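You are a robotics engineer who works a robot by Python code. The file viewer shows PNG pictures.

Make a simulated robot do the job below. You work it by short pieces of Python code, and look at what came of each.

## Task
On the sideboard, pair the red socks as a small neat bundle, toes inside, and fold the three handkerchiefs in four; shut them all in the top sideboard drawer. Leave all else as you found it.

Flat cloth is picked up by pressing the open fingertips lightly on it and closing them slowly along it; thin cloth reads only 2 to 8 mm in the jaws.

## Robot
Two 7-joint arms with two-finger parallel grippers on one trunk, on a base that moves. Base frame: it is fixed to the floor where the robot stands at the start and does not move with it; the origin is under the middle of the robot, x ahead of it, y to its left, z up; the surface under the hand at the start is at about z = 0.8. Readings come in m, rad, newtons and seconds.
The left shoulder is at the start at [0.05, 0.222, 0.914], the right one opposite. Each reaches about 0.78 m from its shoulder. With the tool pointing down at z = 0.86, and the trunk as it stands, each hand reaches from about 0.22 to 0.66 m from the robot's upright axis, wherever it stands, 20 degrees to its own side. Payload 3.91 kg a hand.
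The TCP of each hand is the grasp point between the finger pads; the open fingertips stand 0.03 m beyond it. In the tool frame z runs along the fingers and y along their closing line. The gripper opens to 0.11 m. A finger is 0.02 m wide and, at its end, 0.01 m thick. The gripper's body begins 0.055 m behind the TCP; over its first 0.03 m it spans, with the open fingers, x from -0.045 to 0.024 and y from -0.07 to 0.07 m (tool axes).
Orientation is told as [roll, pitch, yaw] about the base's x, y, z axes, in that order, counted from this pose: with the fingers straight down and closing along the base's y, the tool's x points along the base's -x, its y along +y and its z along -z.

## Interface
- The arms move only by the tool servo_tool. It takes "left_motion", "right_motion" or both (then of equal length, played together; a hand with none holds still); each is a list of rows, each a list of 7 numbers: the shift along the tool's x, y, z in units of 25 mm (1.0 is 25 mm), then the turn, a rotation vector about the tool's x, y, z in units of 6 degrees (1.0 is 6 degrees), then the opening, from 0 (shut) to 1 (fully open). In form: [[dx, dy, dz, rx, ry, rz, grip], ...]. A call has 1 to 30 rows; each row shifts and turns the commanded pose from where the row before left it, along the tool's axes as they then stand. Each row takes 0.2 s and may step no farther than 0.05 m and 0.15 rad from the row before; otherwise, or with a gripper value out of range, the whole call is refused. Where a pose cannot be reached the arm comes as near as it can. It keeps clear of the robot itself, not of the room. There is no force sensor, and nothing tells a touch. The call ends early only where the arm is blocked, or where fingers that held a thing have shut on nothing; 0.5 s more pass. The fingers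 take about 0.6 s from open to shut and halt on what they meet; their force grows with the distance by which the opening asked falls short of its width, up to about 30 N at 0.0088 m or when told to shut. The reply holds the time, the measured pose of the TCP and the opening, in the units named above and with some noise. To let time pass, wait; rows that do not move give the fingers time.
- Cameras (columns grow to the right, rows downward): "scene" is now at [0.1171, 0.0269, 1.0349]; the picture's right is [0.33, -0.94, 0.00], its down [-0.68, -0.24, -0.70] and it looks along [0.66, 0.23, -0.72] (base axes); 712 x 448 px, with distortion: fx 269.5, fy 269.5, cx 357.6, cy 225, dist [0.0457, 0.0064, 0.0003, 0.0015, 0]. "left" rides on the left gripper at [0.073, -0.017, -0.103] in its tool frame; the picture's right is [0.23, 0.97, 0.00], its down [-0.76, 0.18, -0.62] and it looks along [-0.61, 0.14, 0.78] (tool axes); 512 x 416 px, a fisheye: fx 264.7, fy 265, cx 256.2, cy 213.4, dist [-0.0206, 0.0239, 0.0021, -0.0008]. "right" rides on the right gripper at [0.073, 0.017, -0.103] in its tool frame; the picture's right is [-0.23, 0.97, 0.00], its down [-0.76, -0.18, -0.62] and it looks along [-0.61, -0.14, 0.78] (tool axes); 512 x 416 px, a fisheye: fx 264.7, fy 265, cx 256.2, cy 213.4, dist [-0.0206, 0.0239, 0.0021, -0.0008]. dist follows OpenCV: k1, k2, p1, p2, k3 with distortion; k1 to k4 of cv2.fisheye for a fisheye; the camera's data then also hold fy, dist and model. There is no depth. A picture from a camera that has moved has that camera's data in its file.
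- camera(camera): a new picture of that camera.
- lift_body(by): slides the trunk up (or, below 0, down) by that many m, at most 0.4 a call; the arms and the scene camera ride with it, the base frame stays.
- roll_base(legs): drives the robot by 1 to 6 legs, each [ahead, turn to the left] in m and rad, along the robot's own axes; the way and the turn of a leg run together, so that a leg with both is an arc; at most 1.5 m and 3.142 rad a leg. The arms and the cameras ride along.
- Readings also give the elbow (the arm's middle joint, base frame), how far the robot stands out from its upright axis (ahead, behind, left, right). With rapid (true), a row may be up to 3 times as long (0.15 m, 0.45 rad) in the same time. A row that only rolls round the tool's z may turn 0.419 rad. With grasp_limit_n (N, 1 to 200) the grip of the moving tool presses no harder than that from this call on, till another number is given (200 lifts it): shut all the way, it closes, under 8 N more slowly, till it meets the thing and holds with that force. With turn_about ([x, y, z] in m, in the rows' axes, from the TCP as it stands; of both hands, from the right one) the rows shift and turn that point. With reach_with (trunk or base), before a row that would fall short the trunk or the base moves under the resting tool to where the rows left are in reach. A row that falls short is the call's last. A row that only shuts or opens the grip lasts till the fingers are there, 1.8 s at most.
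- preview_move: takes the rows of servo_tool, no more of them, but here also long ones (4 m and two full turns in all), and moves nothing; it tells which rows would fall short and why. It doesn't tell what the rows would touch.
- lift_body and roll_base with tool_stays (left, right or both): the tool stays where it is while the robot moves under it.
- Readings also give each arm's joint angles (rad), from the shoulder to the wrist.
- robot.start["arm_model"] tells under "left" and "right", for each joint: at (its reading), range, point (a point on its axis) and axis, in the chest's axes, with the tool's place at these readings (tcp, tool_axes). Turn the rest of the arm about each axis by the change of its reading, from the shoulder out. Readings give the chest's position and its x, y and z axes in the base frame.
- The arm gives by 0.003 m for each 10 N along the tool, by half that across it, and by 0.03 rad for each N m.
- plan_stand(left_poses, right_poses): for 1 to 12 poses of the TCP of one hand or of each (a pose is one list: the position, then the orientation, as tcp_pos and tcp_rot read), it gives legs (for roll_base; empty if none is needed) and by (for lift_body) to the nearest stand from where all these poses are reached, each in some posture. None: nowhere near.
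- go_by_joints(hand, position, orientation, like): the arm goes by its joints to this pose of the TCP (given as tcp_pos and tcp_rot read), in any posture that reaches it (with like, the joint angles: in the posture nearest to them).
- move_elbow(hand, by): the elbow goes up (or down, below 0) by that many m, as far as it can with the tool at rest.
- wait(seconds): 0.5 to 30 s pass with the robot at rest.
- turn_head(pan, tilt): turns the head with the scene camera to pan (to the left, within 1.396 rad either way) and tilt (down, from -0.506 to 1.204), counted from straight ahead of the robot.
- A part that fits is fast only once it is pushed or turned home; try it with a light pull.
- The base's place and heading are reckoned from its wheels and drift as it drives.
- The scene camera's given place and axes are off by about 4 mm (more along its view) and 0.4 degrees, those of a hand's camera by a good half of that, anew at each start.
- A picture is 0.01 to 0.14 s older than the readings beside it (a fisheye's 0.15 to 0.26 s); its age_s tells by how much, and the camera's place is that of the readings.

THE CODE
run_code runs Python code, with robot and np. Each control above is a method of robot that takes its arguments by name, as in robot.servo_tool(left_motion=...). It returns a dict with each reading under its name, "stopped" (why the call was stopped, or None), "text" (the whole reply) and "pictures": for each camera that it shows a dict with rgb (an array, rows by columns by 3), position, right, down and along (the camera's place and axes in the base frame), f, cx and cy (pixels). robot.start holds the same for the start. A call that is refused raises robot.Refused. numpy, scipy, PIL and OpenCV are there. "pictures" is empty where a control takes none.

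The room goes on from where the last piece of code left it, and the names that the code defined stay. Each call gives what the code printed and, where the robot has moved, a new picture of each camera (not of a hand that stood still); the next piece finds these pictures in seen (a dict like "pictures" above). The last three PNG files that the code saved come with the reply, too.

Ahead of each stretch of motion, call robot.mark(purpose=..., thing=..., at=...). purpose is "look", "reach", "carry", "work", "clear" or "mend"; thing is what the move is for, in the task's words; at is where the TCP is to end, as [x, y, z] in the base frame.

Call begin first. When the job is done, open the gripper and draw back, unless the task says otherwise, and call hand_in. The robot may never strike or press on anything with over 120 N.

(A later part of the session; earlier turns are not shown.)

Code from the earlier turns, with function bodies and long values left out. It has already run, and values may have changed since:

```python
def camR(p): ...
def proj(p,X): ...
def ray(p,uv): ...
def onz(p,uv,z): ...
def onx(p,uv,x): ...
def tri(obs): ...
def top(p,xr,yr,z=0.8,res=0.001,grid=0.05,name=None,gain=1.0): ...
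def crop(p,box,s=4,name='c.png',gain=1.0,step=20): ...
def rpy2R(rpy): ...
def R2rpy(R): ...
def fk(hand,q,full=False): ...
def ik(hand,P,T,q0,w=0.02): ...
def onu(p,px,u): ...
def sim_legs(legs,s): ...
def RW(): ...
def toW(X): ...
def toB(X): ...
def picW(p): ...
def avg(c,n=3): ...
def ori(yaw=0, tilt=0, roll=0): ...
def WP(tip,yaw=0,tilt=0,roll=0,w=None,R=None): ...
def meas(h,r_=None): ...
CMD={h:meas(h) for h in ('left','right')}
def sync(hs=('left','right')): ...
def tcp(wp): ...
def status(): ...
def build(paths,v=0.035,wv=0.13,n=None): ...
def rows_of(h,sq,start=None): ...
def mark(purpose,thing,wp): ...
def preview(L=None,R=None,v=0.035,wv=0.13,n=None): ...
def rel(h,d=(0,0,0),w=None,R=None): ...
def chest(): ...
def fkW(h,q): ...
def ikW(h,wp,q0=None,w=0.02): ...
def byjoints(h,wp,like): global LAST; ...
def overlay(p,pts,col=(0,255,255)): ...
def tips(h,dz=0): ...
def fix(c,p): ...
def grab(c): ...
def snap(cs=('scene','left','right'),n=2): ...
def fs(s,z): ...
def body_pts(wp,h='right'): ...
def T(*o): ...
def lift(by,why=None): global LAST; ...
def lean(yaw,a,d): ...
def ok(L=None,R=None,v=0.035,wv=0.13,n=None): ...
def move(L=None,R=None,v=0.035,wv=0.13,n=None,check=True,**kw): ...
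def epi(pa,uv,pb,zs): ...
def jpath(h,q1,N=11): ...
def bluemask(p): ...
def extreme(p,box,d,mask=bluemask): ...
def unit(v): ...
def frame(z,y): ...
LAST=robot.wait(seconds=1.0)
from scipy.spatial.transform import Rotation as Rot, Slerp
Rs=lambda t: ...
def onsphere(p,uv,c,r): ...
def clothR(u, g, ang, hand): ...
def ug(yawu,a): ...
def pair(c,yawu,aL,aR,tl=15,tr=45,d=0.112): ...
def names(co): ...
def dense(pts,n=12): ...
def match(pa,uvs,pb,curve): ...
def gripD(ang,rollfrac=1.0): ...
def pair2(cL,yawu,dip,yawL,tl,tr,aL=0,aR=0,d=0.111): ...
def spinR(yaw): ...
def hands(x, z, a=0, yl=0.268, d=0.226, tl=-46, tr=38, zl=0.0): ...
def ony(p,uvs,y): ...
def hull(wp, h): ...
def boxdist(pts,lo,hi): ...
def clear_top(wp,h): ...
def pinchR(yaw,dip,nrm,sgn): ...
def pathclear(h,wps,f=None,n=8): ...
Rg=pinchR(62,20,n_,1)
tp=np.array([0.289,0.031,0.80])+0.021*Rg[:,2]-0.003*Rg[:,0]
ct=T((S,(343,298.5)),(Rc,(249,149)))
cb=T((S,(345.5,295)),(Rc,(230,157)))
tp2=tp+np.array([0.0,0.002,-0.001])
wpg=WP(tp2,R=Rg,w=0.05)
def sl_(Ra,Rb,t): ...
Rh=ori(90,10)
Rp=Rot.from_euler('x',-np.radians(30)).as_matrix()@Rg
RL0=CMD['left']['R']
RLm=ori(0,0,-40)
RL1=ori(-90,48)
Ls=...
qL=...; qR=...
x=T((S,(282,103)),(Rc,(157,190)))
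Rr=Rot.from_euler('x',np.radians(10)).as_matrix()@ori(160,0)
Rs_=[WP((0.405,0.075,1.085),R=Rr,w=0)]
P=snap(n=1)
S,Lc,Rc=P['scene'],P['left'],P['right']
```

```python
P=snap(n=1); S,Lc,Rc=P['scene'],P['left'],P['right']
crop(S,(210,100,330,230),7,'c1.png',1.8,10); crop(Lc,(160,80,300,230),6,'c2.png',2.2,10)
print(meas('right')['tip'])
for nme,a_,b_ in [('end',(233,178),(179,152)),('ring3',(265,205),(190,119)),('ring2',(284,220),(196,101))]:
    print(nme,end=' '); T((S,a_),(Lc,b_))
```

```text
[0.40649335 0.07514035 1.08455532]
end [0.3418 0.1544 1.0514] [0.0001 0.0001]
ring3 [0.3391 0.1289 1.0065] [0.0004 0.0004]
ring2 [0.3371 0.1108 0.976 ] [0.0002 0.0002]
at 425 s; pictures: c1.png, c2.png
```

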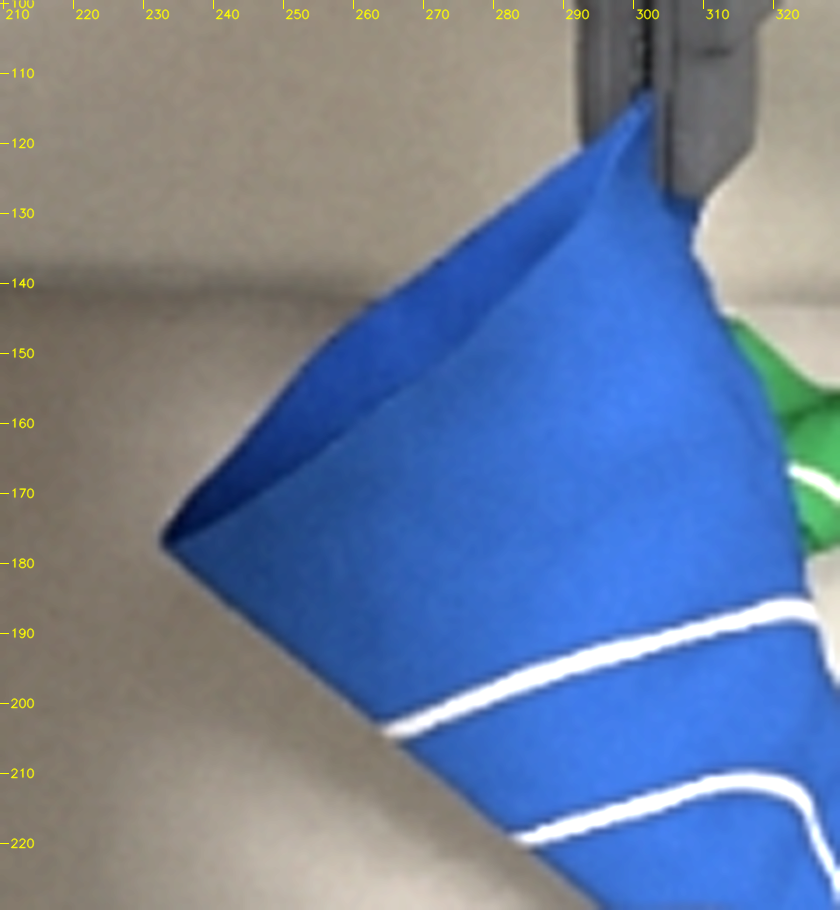

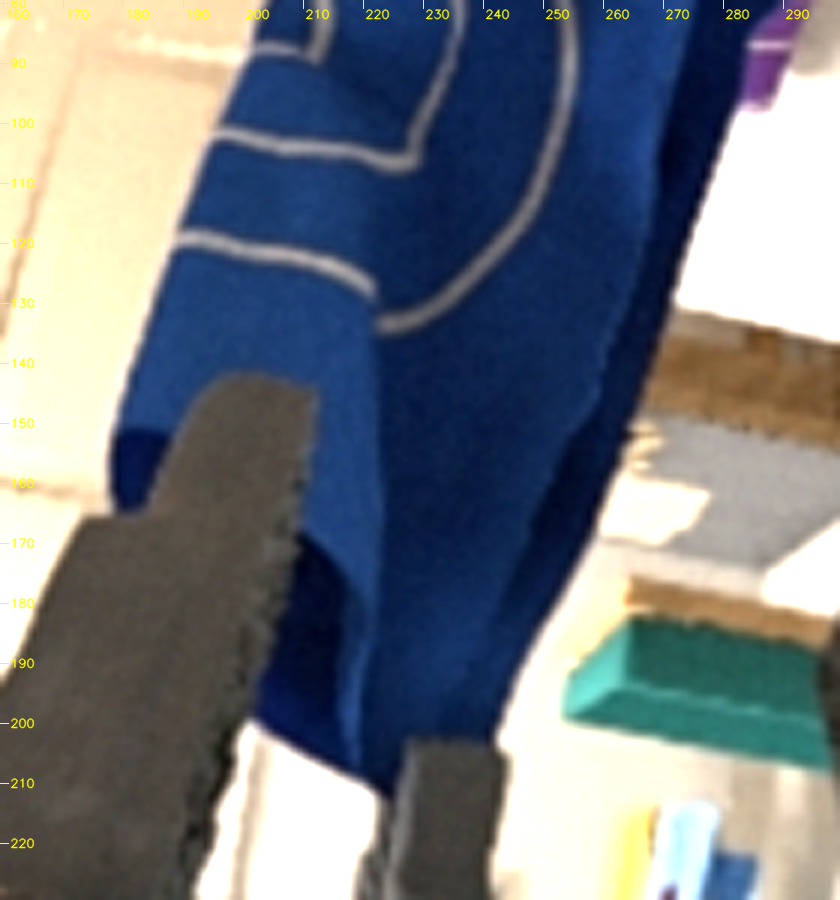

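```python
apx=np.array([0.3432,0.1548,1.0514]); dF=unit(np.array([0.3371,0.1108,0.976])-np.array([0.3418,0.1544,1.0514]))
sF=np.array([0.4055,0.078,1.09])-apx; sF=unit(sF-(sF@dF)*dF)
Rg=clothR(sF,dF,28,'left'); tp=apx+0.023*Rg[:,2]+0.004*sF
print(Rg.round(2).T,tp)
pre=WP(tp-0.045*Rg[:,2],R=Rg,w=0.042)
if ok(L=[pre,WP(tp,R=Rg,w=0.04)]):
    mark('reach','blue handkerchief',WP(tp,R=Rg))
    move(L=[pre],v=0.028,wv=0.13)
    P=snap(n=1); S,Lc,Rc=P['scene'],P['left'],P['right']
    print(proj(Lc,[apx,tp]).round(1),proj(S,[apx]).round(1))
    crop(S,(170,100,330,230),6,'c1.png',1.8,10); crop(Lc,(180,70,340,240),6,'c2.png',2.2,10)
```

```text
[[-0.54  0.4  -0.74]
 [ 0.81  0.49 -0.33]
 [ 0.23 -0.78 -0.59]] [0.35080361 0.13405821 1.03942727]
left tip [0.3407 0.1696 1.0652] err(mm) [ 0.2  0.6 -0.6] rot err [-0.3 -0.1  0.5] w 0.0419 q [ 1.44  1.55 -1.35  2.32  2.21 -0.85 -0.31] elb [0.06 0.52 1.17]
right tip [0.4067 0.0754 1.0849] err(mm) [ 1.7  0.4 -0.1] rot err [-0.   0.2 -0.4] w 0.0025 q [ 1.63  0.1  -1.21  1.5   1.64 -1.77 -1.34] elb [ 0.35 -0.23  1.2 ]
chest [ 0.   -0.    1.17] t 426.9 stopped None
[[254.5 147.6]
 [253.5 137.7]] [[233.1 177.1]]
at 427 s; pictures: scene, left, c1.png, c2.png
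```

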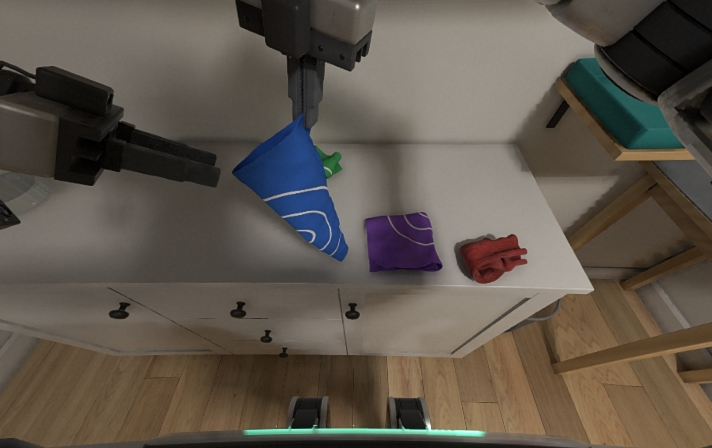

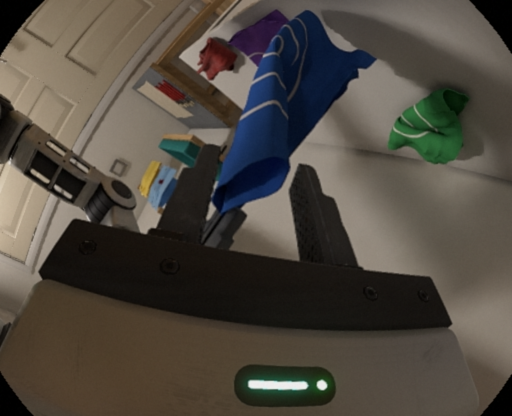

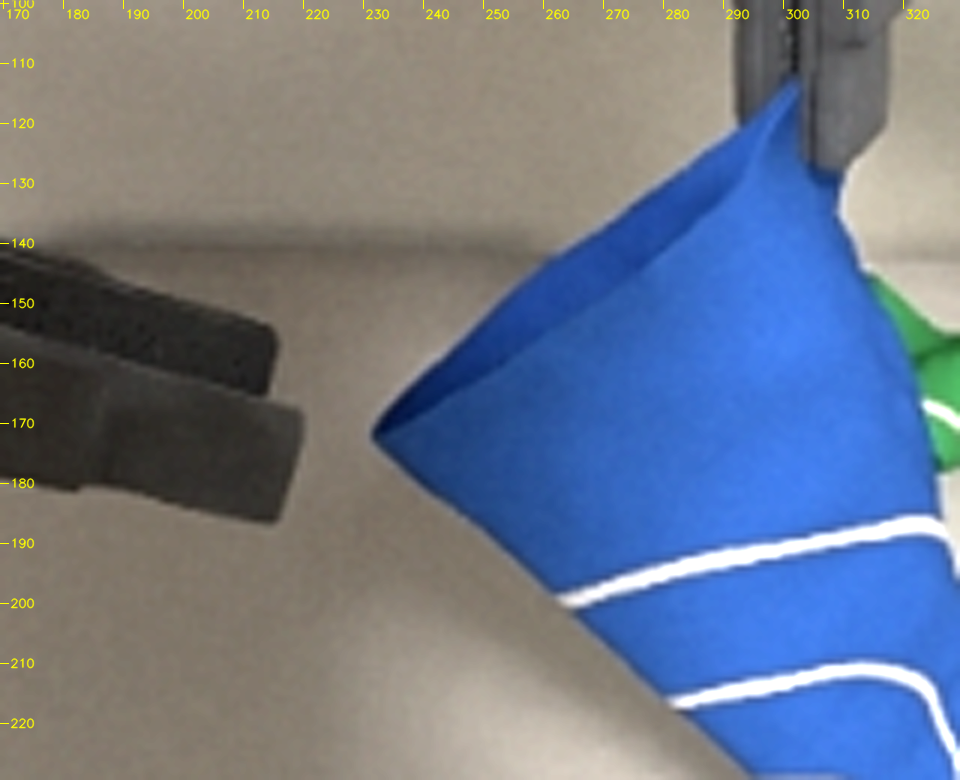

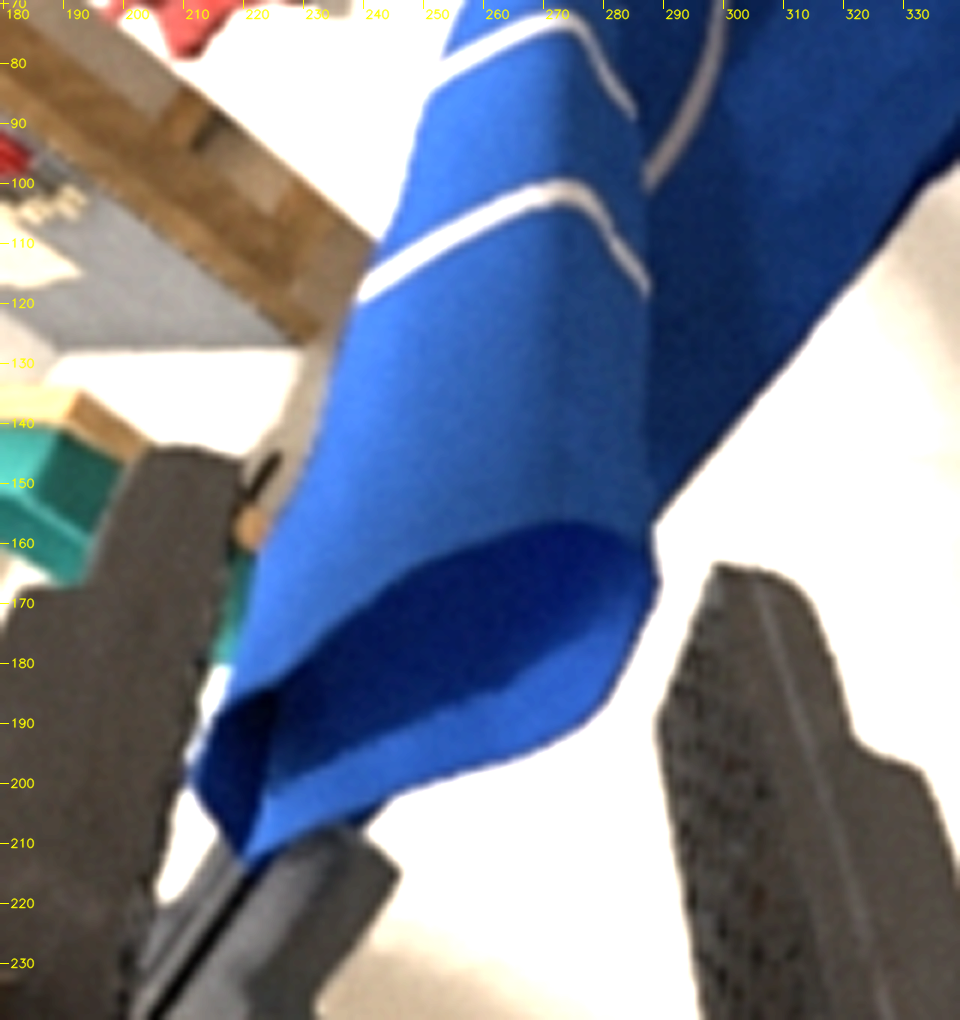

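```python
P=snap(n=1); S,Lc,Rc=P['scene'],P['left'],P['right']
crop(S,(215,100,320,225),8,'c1.png',1.8,10); crop(Lc,(180,70,340,240),6,'c2.png',2.2,10)
fr=[(231.5,171.5),(238,168),(246,163),(260,154),(275,144),(290,132)]
cf=[(284,160),(275,156),(262,158.5),(245,165),(228,182),(216,187),(211,199),(220,214)]
for u_,row in zip(fr,match(S,fr,Lc,cf)): print('front',u_,[(x.round(4).tolist(),(Rg.T@(x-tp)).round(3).tolist()) for x,_,_ in row])
bk=[(233,168),(238,163),(246,156),(256,146),(275,133),(290,122)]
cb_=[(275,156),(284,160),(289,166),(281,186),(270,194),(244,202),(222,213)]
for u_,row in zip(bk,match(S,bk,Lc,cb_)): print('back',u_,[(x.round(4).tolist(),(Rg.T@(x-tp)).round(3).tolist()) for x,_,_ in row])
r3=T((S,(264,200)),(Lc,(273,101))); r2=T((S,(282,217)),(Lc,(272,73)))
```

```text
front (231.5, 171.5) [([0.3554, 0.1612, 1.0486], [0.002, 0.014, -0.025])]
front (238, 168) [([0.3649, 0.1571, 1.0457], [-0.003, 0.021, -0.018]), ([0.3519, 0.1491, 1.0578], [-0.008, 0.002, -0.022])]
front (246, 163) [([0.3531, 0.1377, 1.0646], [-0.018, -0.005, -0.017])]
front (260, 154) [([0.3603, 0.121, 1.0722], [-0.035, -0.01, -0.007])]
front (275, 144) [([0.3638, 0.1014, 1.0839], [-0.053, -0.02, 0.002])]
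front (290, 132) [([0.3744, 0.0845, 1.0923], [-0.072, -0.023, 0.013])]
back (233, 168) [([0.3631, 0.1622, 1.0471], [-0.001, 0.021, -0.024])]
back (238, 163) [([0.3726, 0.1588, 1.0469], [-0.008, 0.027, -0.019])]
back (246, 156) [([0.3816, 0.1499, 1.0506], [-0.019, 0.029, -0.012])]
back (256, 146) [([0.3923, 0.1376, 1.0579], [-0.035, 0.029, -0.004])]
back (275, 133) [([0.3964, 0.1101, 1.0747], [-0.06, 0.013, 0.008])]
back (290, 122) [([0.396, 0.0885, 1.0904], [-0.08, -0.003, 0.016])]
[0.3485 0.1328 1.0056] [0.0004 0.0004]
[0.343  0.1145 0.9763] [0.0005 0.0005]
at 427 s; pictures: c1.png, c2.png
```

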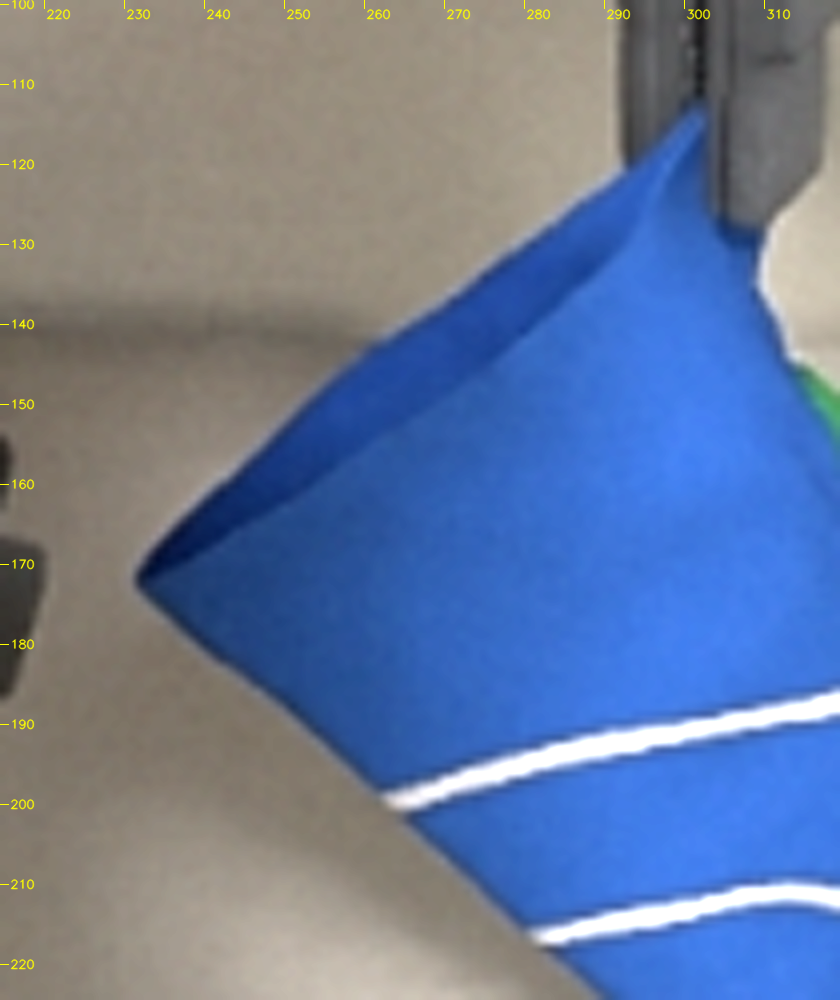

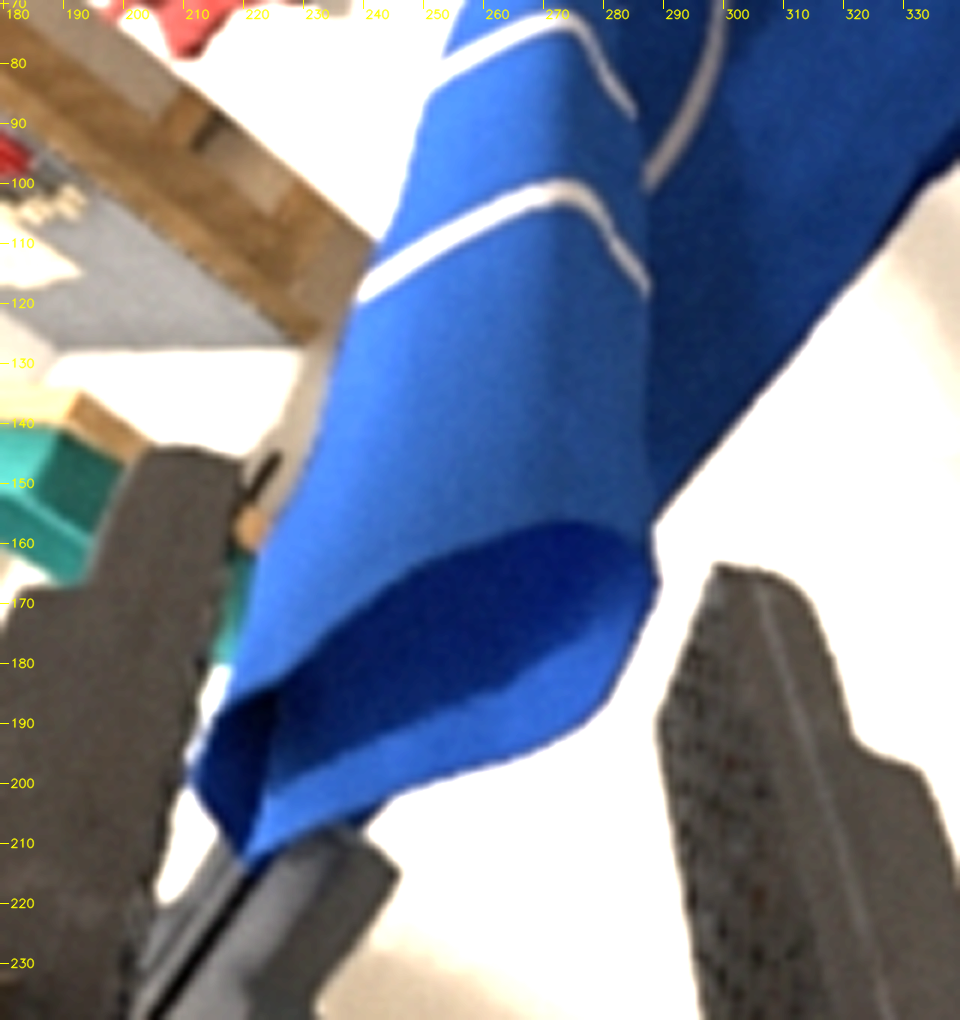

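```python
apx=np.array([0.3565,0.1613,1.0482]); dF=unit(np.array([0.343,0.1145,0.9763])-apx)
sF=np.array([0.380,0.125,1.066])-apx; sF=unit(sF-(sF@dF)*dF)
Rg2=clothR(sF,dF,26,'left'); tp=apx+0.023*Rg2[:,2]-0.001*sF
for x in ([0.3519,0.1491,1.0578],[0.3531,0.1377,1.0646],[0.3726,0.1588,1.0469],[0.3816,0.1499,1.0506]): print((Rg2.T@(np.array(x)-tp)).round(3))
Rg=Rg2
move(L=[WP(tp-0.035*Rg[:,2],R=Rg,w=0.054),WP(tp,R=Rg,w=0.054)],v=0.015,wv=0.1,quiet=True)
move(L=[WP(tp,R=Rg,w=0.0)])
P=snap(n=1); S,Lc,Rc=P['scene'],P['left'],P['right']
crop(S,(190,100,330,240),7,'c1.png',1.8,10); crop(Lc,(180,70,340,240),6,'c2.png',2.2,10)
print(np.linalg.norm(meas('left')['tip']-meas('right')['tip']))
```

```text
[-0.011 -0.012 -0.018]
[-0.022 -0.018 -0.013]
[-0.01   0.013 -0.018]
[-0.021  0.016 -0.013]
left tip [0.3585 0.1441 1.0343] err(mm) [ 0.6  0.9 -0.5] rot err [ 0.  -0.1  0.6] w 0.0025 q [ 1.37  1.36 -1.39  2.16  2.26 -0.88 -0.46] elb [0.12 0.51 1.16]
right tip [0.4066 0.0754 1.085 ] err(mm) [ 1.6  0.4 -0. ] rot err [-0.   0.2 -0.4] w 0.0025 q [ 1.63  0.1  -1.21  1.5   1.64 -1.77 -1.34] elb [ 0.35 -0.23  1.2 ]
chest [ 0.   -0.    1.17] t 428.9 stopped None
0.09801726448823708
at 429 s; pictures: scene, left, c1.png, c2.png
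```

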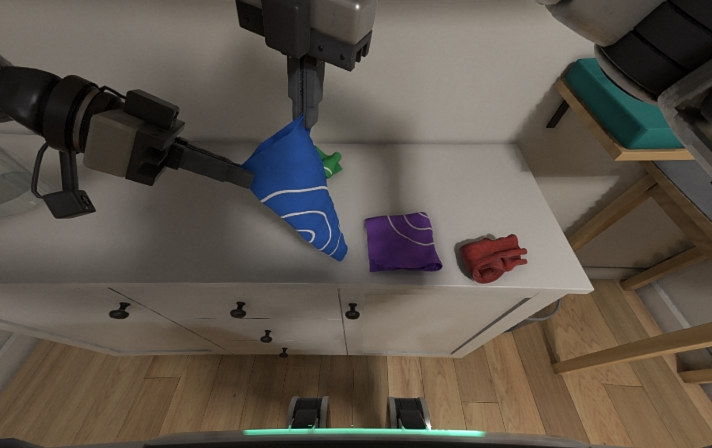

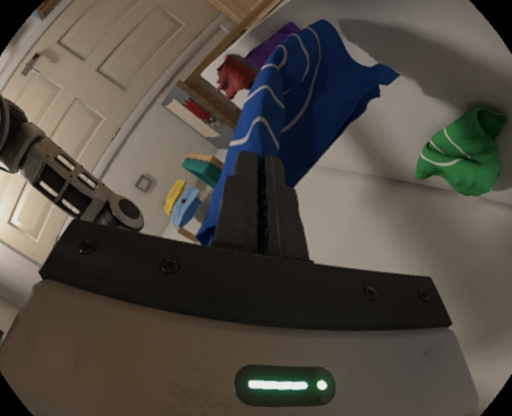

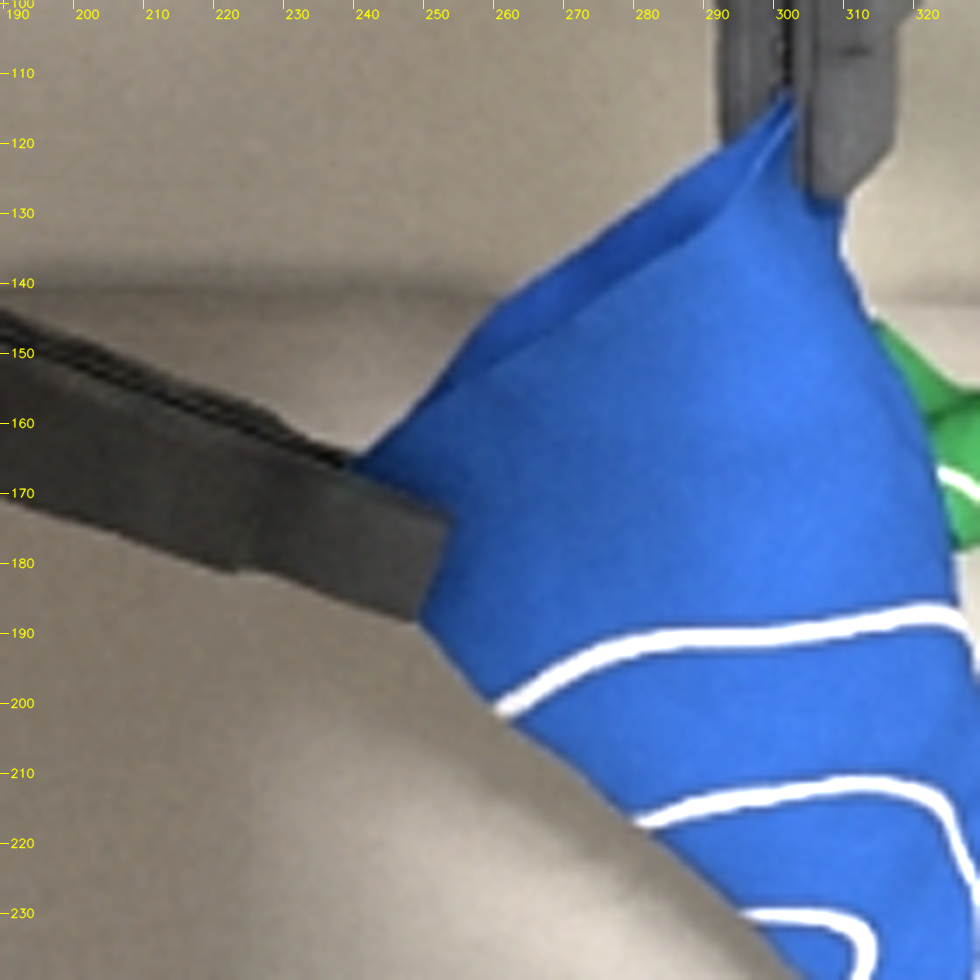

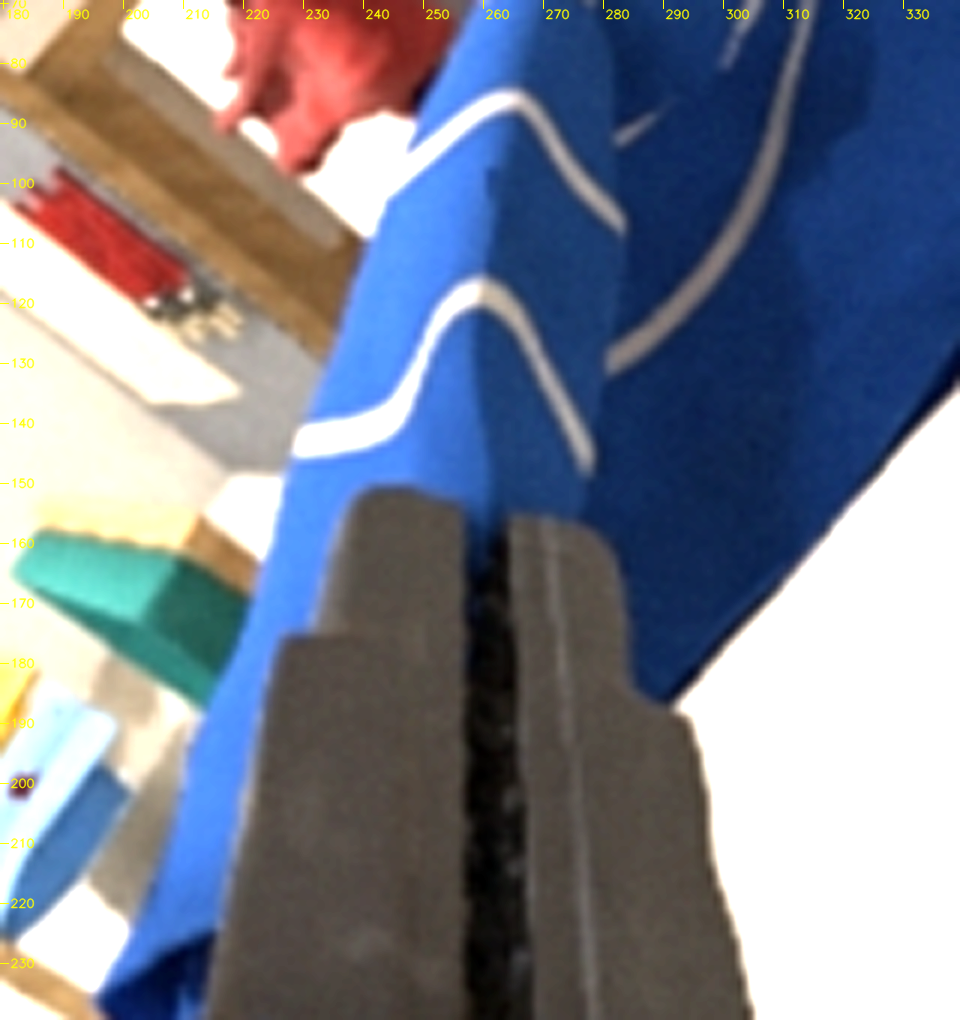

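```python
def hands2(x,z,a=0,yc=0.09,d=0.104,t=32):
    Ry=Rot.from_euler('y',-np.radians(a)).as_matrix()
    return WP((x,yc+d/2,z),R=Ry@ori(-90,t),w=0), WP((x,yc-d/2,z),R=Ry@ori(90,t),w=0)
s1=hands2(0.35,1.07,0,yc=0.10,d=0.10); s2=hands2(0.285,1.065)
mid=[WP((0.357,0.149,1.052),R=sl_(CMD['left']['R'],s1[0]['R'],0.5),w=0),WP((0.38,0.058,1.078),R=sl_(CMD['right']['R'],s1[1]['R'],0.5),w=0)]
rest=[hands2(0.275,1.0),hands2(0.29,0.955,-3),hands2(0.36,0.895,-10),hands2(0.515,0.888,-8),hands2(0.435,0.915,10),hands2(0.372,0.89,22),hands2(0.32,0.817,33)]
allp=[mid,s1,s2]+rest
qL=np.array(LAST['left_joint angles']); qR=np.array(LAST['right_joint angles'])
for a,b in allp:
    qL,e1,_=ikW('left',a,qL); qR,e2,_=ikW('right',b,qR); print(qL.round(2),qR.round(2),round(e1,4),round(e2,4),np.linalg.norm(a['tip']-b['tip']).round(3))
if ok(L=[x[0] for x in allp],R=[x[1] for x in allp],v=0.05,wv=0.15):
    mark('work','blue handkerchief',s2[1])
    move(L=[x[0] for x in allp[:3]],R=[x[1] for x in allp[:3]],v=0.025,wv=0.13)
    P=snap(n=1); S,Lc,Rc=P['scene'],P['left'],P['right']
```

```text
[ 1.5   1.25 -1.35  2.12  2.15 -1.14 -0.52] [ 1.52  0.28 -1.14  1.74  1.69 -1.63 -0.7 ] 0.0 0.0 0.097
[ 1.63  1.14 -1.33  2.13  2.06 -1.34 -0.58] [ 1.4   0.44 -1.08  2.03  1.61 -1.45  0.  ] 0.0 0.0 0.1
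[ 1.65  1.26 -1.3   2.38  2.08 -1.28 -0.45] [ 1.39  0.48 -1.07  2.27  1.6  -1.45  0.22] 0.0 0.0 0.104
[ 1.5   1.32 -1.42  2.46  1.88 -1.14 -0.5 ] [ 1.25  0.53 -1.2   2.35  1.39 -1.36  0.21] 0.0 0.0 0.104
[ 1.4   1.26 -1.51  2.37  1.8  -1.08 -0.57] [ 1.15  0.56 -1.27  2.27  1.34 -1.28  0.08] 0.0 0.0 0.104
[ 1.3   1.03 -1.55  1.95  1.87 -1.11 -0.77] [ 1.06  0.52 -1.27  1.88  1.47 -1.23 -0.27] 0.0 0.0 0.104
[ 1.33  0.63 -1.49  1.2   1.98 -1.29 -1.11] [ 1.17  0.26 -1.2   1.13  1.6  -1.32 -0.77] 0.0 0.0 0.104
[ 1.29  1.02 -1.47  1.93  1.66 -0.97 -0.82] [ 1.06  0.5  -1.2   1.86  1.19 -1.21 -0.37] 0.0 0.0 0.104
[ 1.12  1.21 -1.51  2.28  1.18 -0.74 -0.59] [ 0.88  0.57 -1.28  2.19  0.73 -1.2  -0.16] 0.0 0.0 0.104
[ 0.62  1.26 -1.45  2.34  0.32 -0.54 -0.24] [ 0.59  0.59 -1.46  2.23  0.12 -1.1  -0.08] 0.0 0.0 0.104
left tip [0.2859 0.1425 1.0642] err(mm) [ 0.9  0.5 -0.8] rot err [-0.2 -0.1  0.4] w 0.0025 q [ 1.66  1.26 -1.31  2.38  2.08 -1.28 -0.45] elb [0.15 0.5  1.18]
right tip [0.2866 0.0377 1.065 ] err(mm) [ 1.6 -0.3  0. ] rot err [-0.2  0.1 -0. ] w 0.0025 q [ 1.42  0.5  -1.1   2.27  1.62 -1.42  0.21] elb [ 0.33 -0.34  1.14]
chest [ 0.    -0.     1.169] t 432.9 stopped None
at 433 s; pictures: scene, right, left
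```

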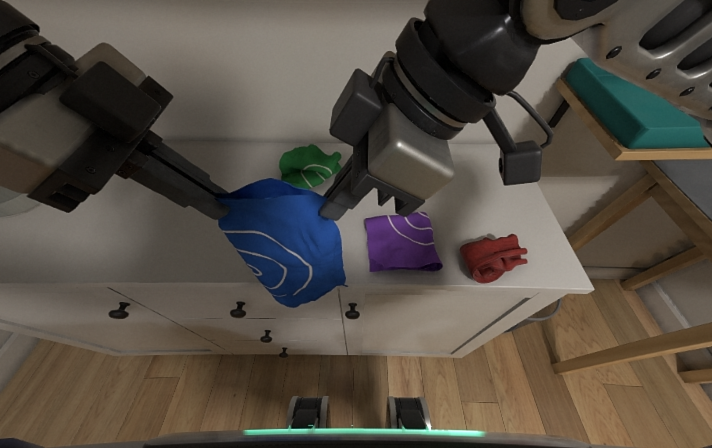

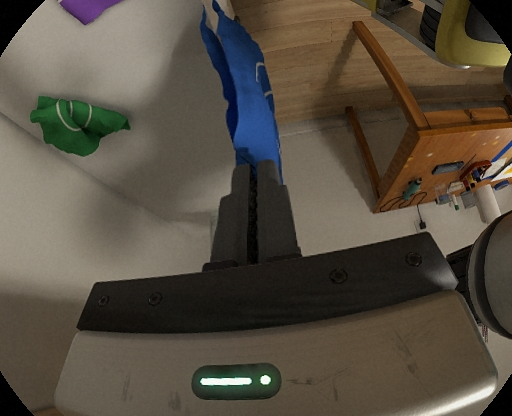

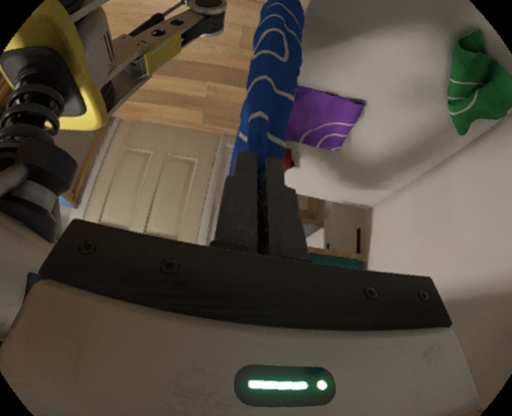

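```python
P=snap(n=1); S,Lc,Rc=P['scene'],P['left'],P['right']
crop(S,(200,165,370,320),5,'c1.png',1.8,10); crop(Rc,(180,0,300,180),5,'c2.png',1.8,10)
print(onz(S,[(297,307),(347,286)],0.825).round(3))
```

```text
[[0.266 0.109 0.825]
 [0.305 0.026 0.825]]
at 436 s; pictures: c1.png, c2.png
```

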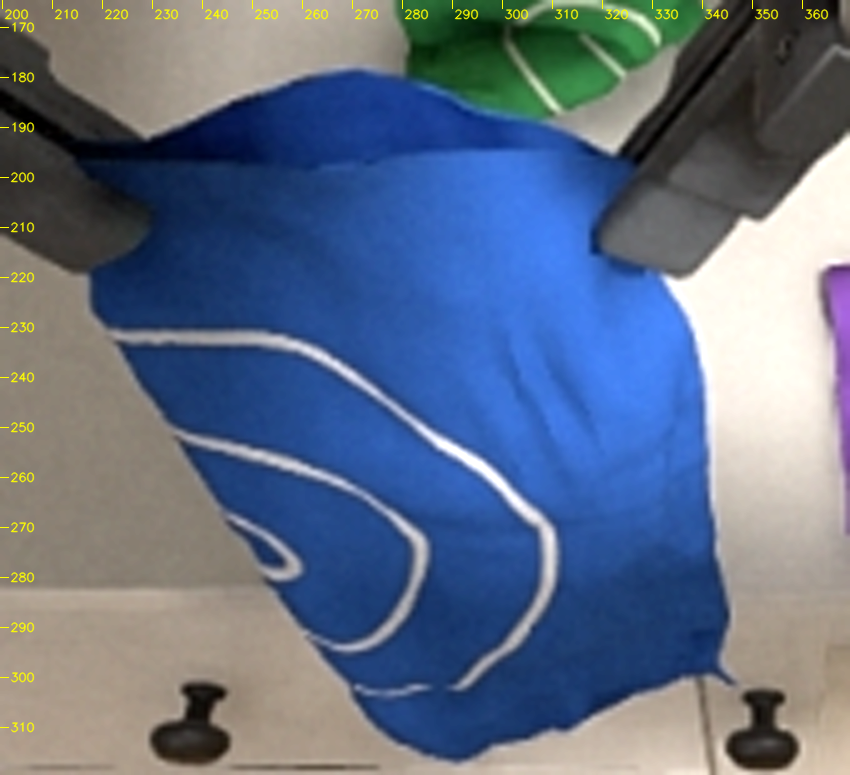

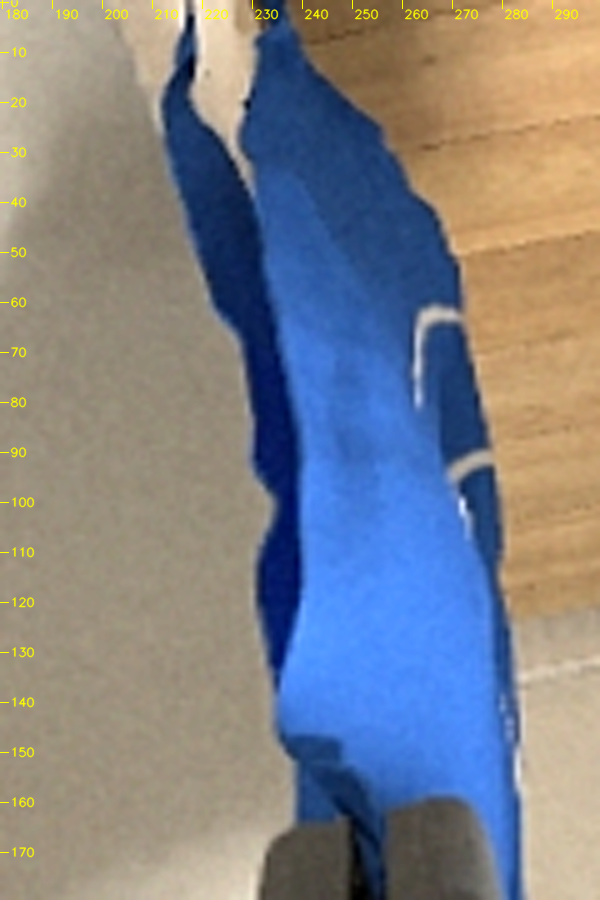

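```python
seq=[hands2(0.28,1.01),hands2(0.295,0.955,-3),hands2(0.36,0.895,-10),hands2(0.513,0.888,-8),hands2(0.485,0.90,0),hands2(0.44,0.915,10)]
mark('work','blue handkerchief',seq[-1][1])
move(L=[s_[0] for s_ in seq],R=[s_[1] for s_ in seq],v=0.025,wv=0.12)
P=snap(n=1); S,Lc,Rc=P['scene'],P['left'],P['right']
top(S,(0.26,0.50),(-0.06,0.24),0.8,0.0003,0.02,'c1.png',1.6)
crop(Lc,(100,0,360,260),3,'c2.png',1.8,20)
crop(Rc,(170,0,430,260),3,'c3.png',1.8,20)
```

```text
left tip [0.4402 0.1437 0.915 ] err(mm) [ 0.2  1.7 -0. ] rot err [-0.4  0.1  0.2] w 0.0025 q [ 1.35  1.01 -1.56  1.9   1.69 -0.92 -0.85] elb [0.21 0.47 1.14]
right tip [0.4404 0.0382 0.9155] err(mm) [0.4 0.2 0.5] rot err [ 0.1  0.2 -0.2] w 0.0025 q [ 1.17  0.52 -1.34  1.83  1.26 -1.09 -0.35] elb [ 0.31 -0.35  1.08]
chest [0.    0.    1.175] t 440.9 stopped None
at 441 s; pictures: scene, right, left, c1.png, c2.png, c3.png
```

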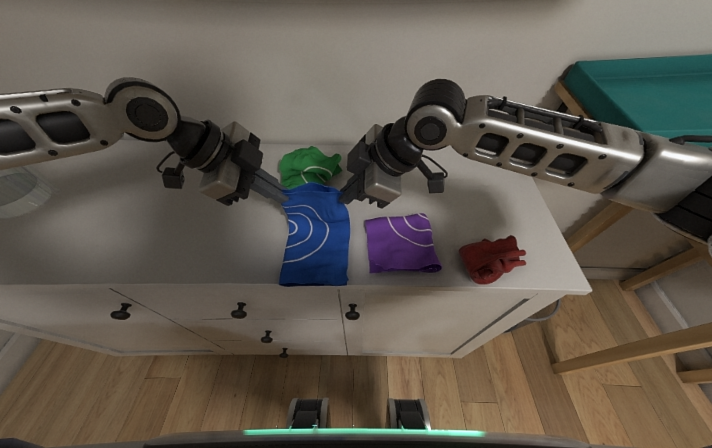

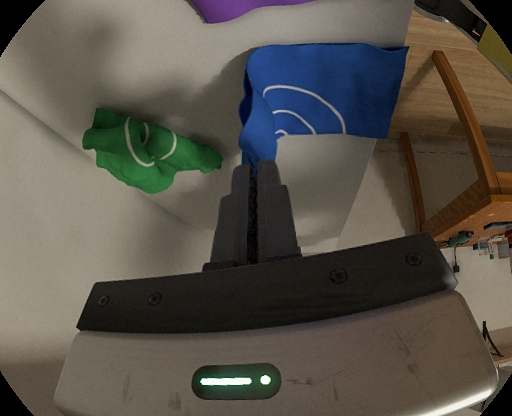

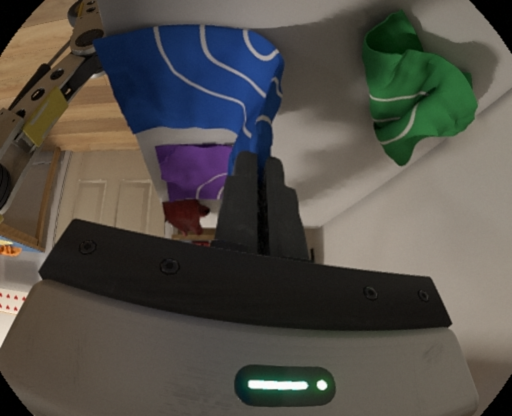

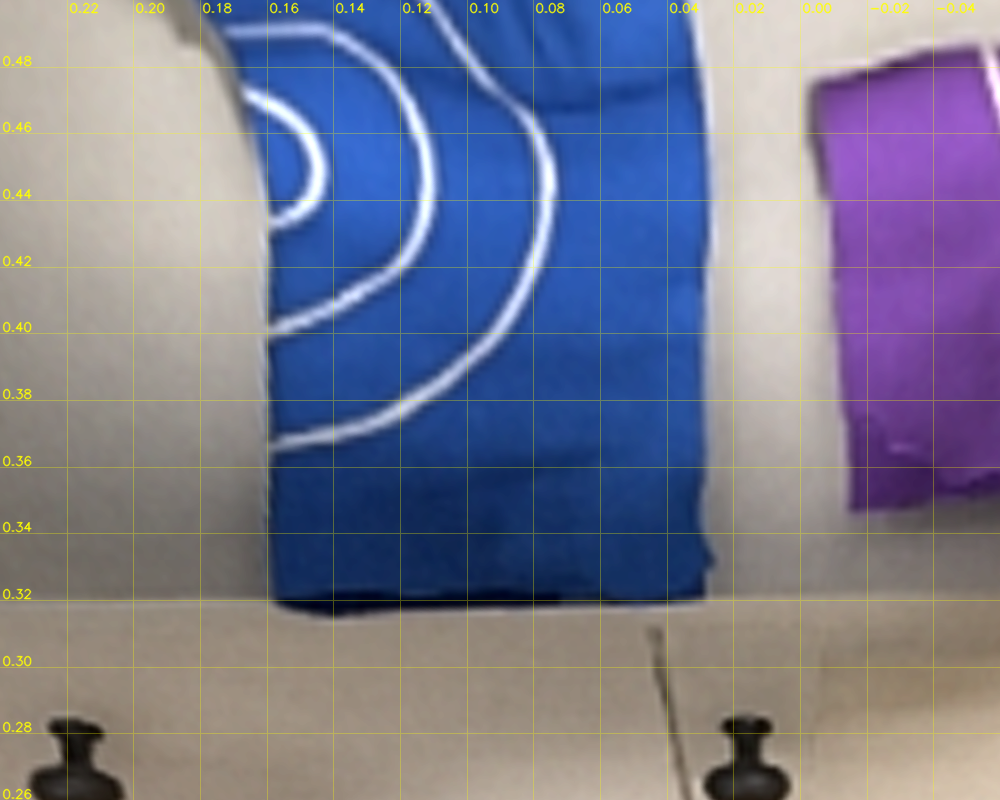

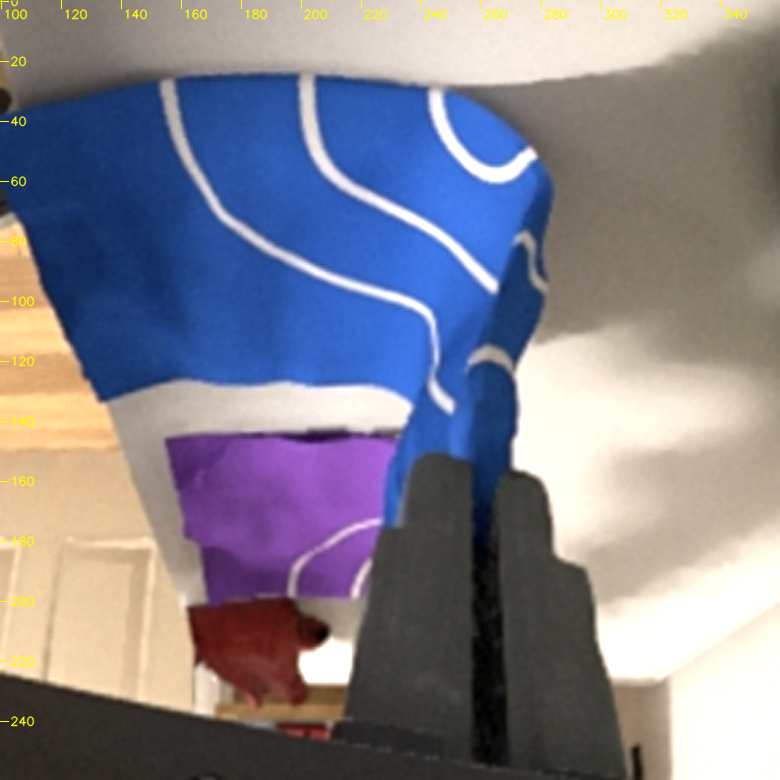

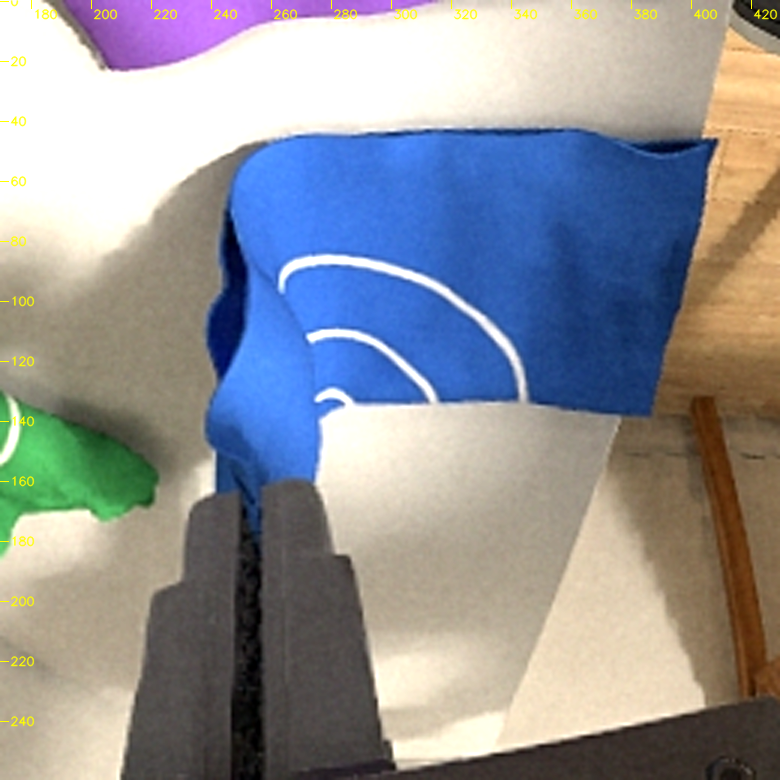

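```python
seq=[hands2(0.405,0.913,16),hands2(0.372,0.89,22),hands2(0.35,0.858,27)]
mark('work','blue handkerchief',seq[-1][1])
move(L=[s_[0] for s_ in seq],R=[s_[1] for s_ in seq],v=0.016,wv=0.1)
P=snap(n=1); S,Lc,Rc=P['scene'],P['left'],P['right']
top(S,(0.26,0.50),(-0.06,0.24),0.8,0.0003,0.02,'c1.png',1.6)
crop(Lc,(140,0,400,260),3,'c2.png',1.8,20)
crop(Rc,(130,0,390,260),3,'c3.png',1.8,20)
```

```text
left tip [0.3506 0.143  0.8579] err(mm) [ 0.6  1.  -0.1] rot err [-0.1 -0.2  0.5] w 0.0025 q [ 1.04  1.24 -1.65  2.33  0.78 -0.59 -0.39] elb [0.14 0.5  1.12]
right tip [0.3497 0.039  0.8584] err(mm) [-0.3  1.   0.4] rot err [ 0.2  0.3 -0.2] w 0.0025 q [ 0.91  0.6  -1.52  2.22  0.46 -1.09  0.01] elb [ 0.26 -0.37  1.02]
chest [0.    0.    1.175] t 443.1 stopped None
at 443 s; pictures: scene, right, left, c1.png, c2.png, c3.png
```

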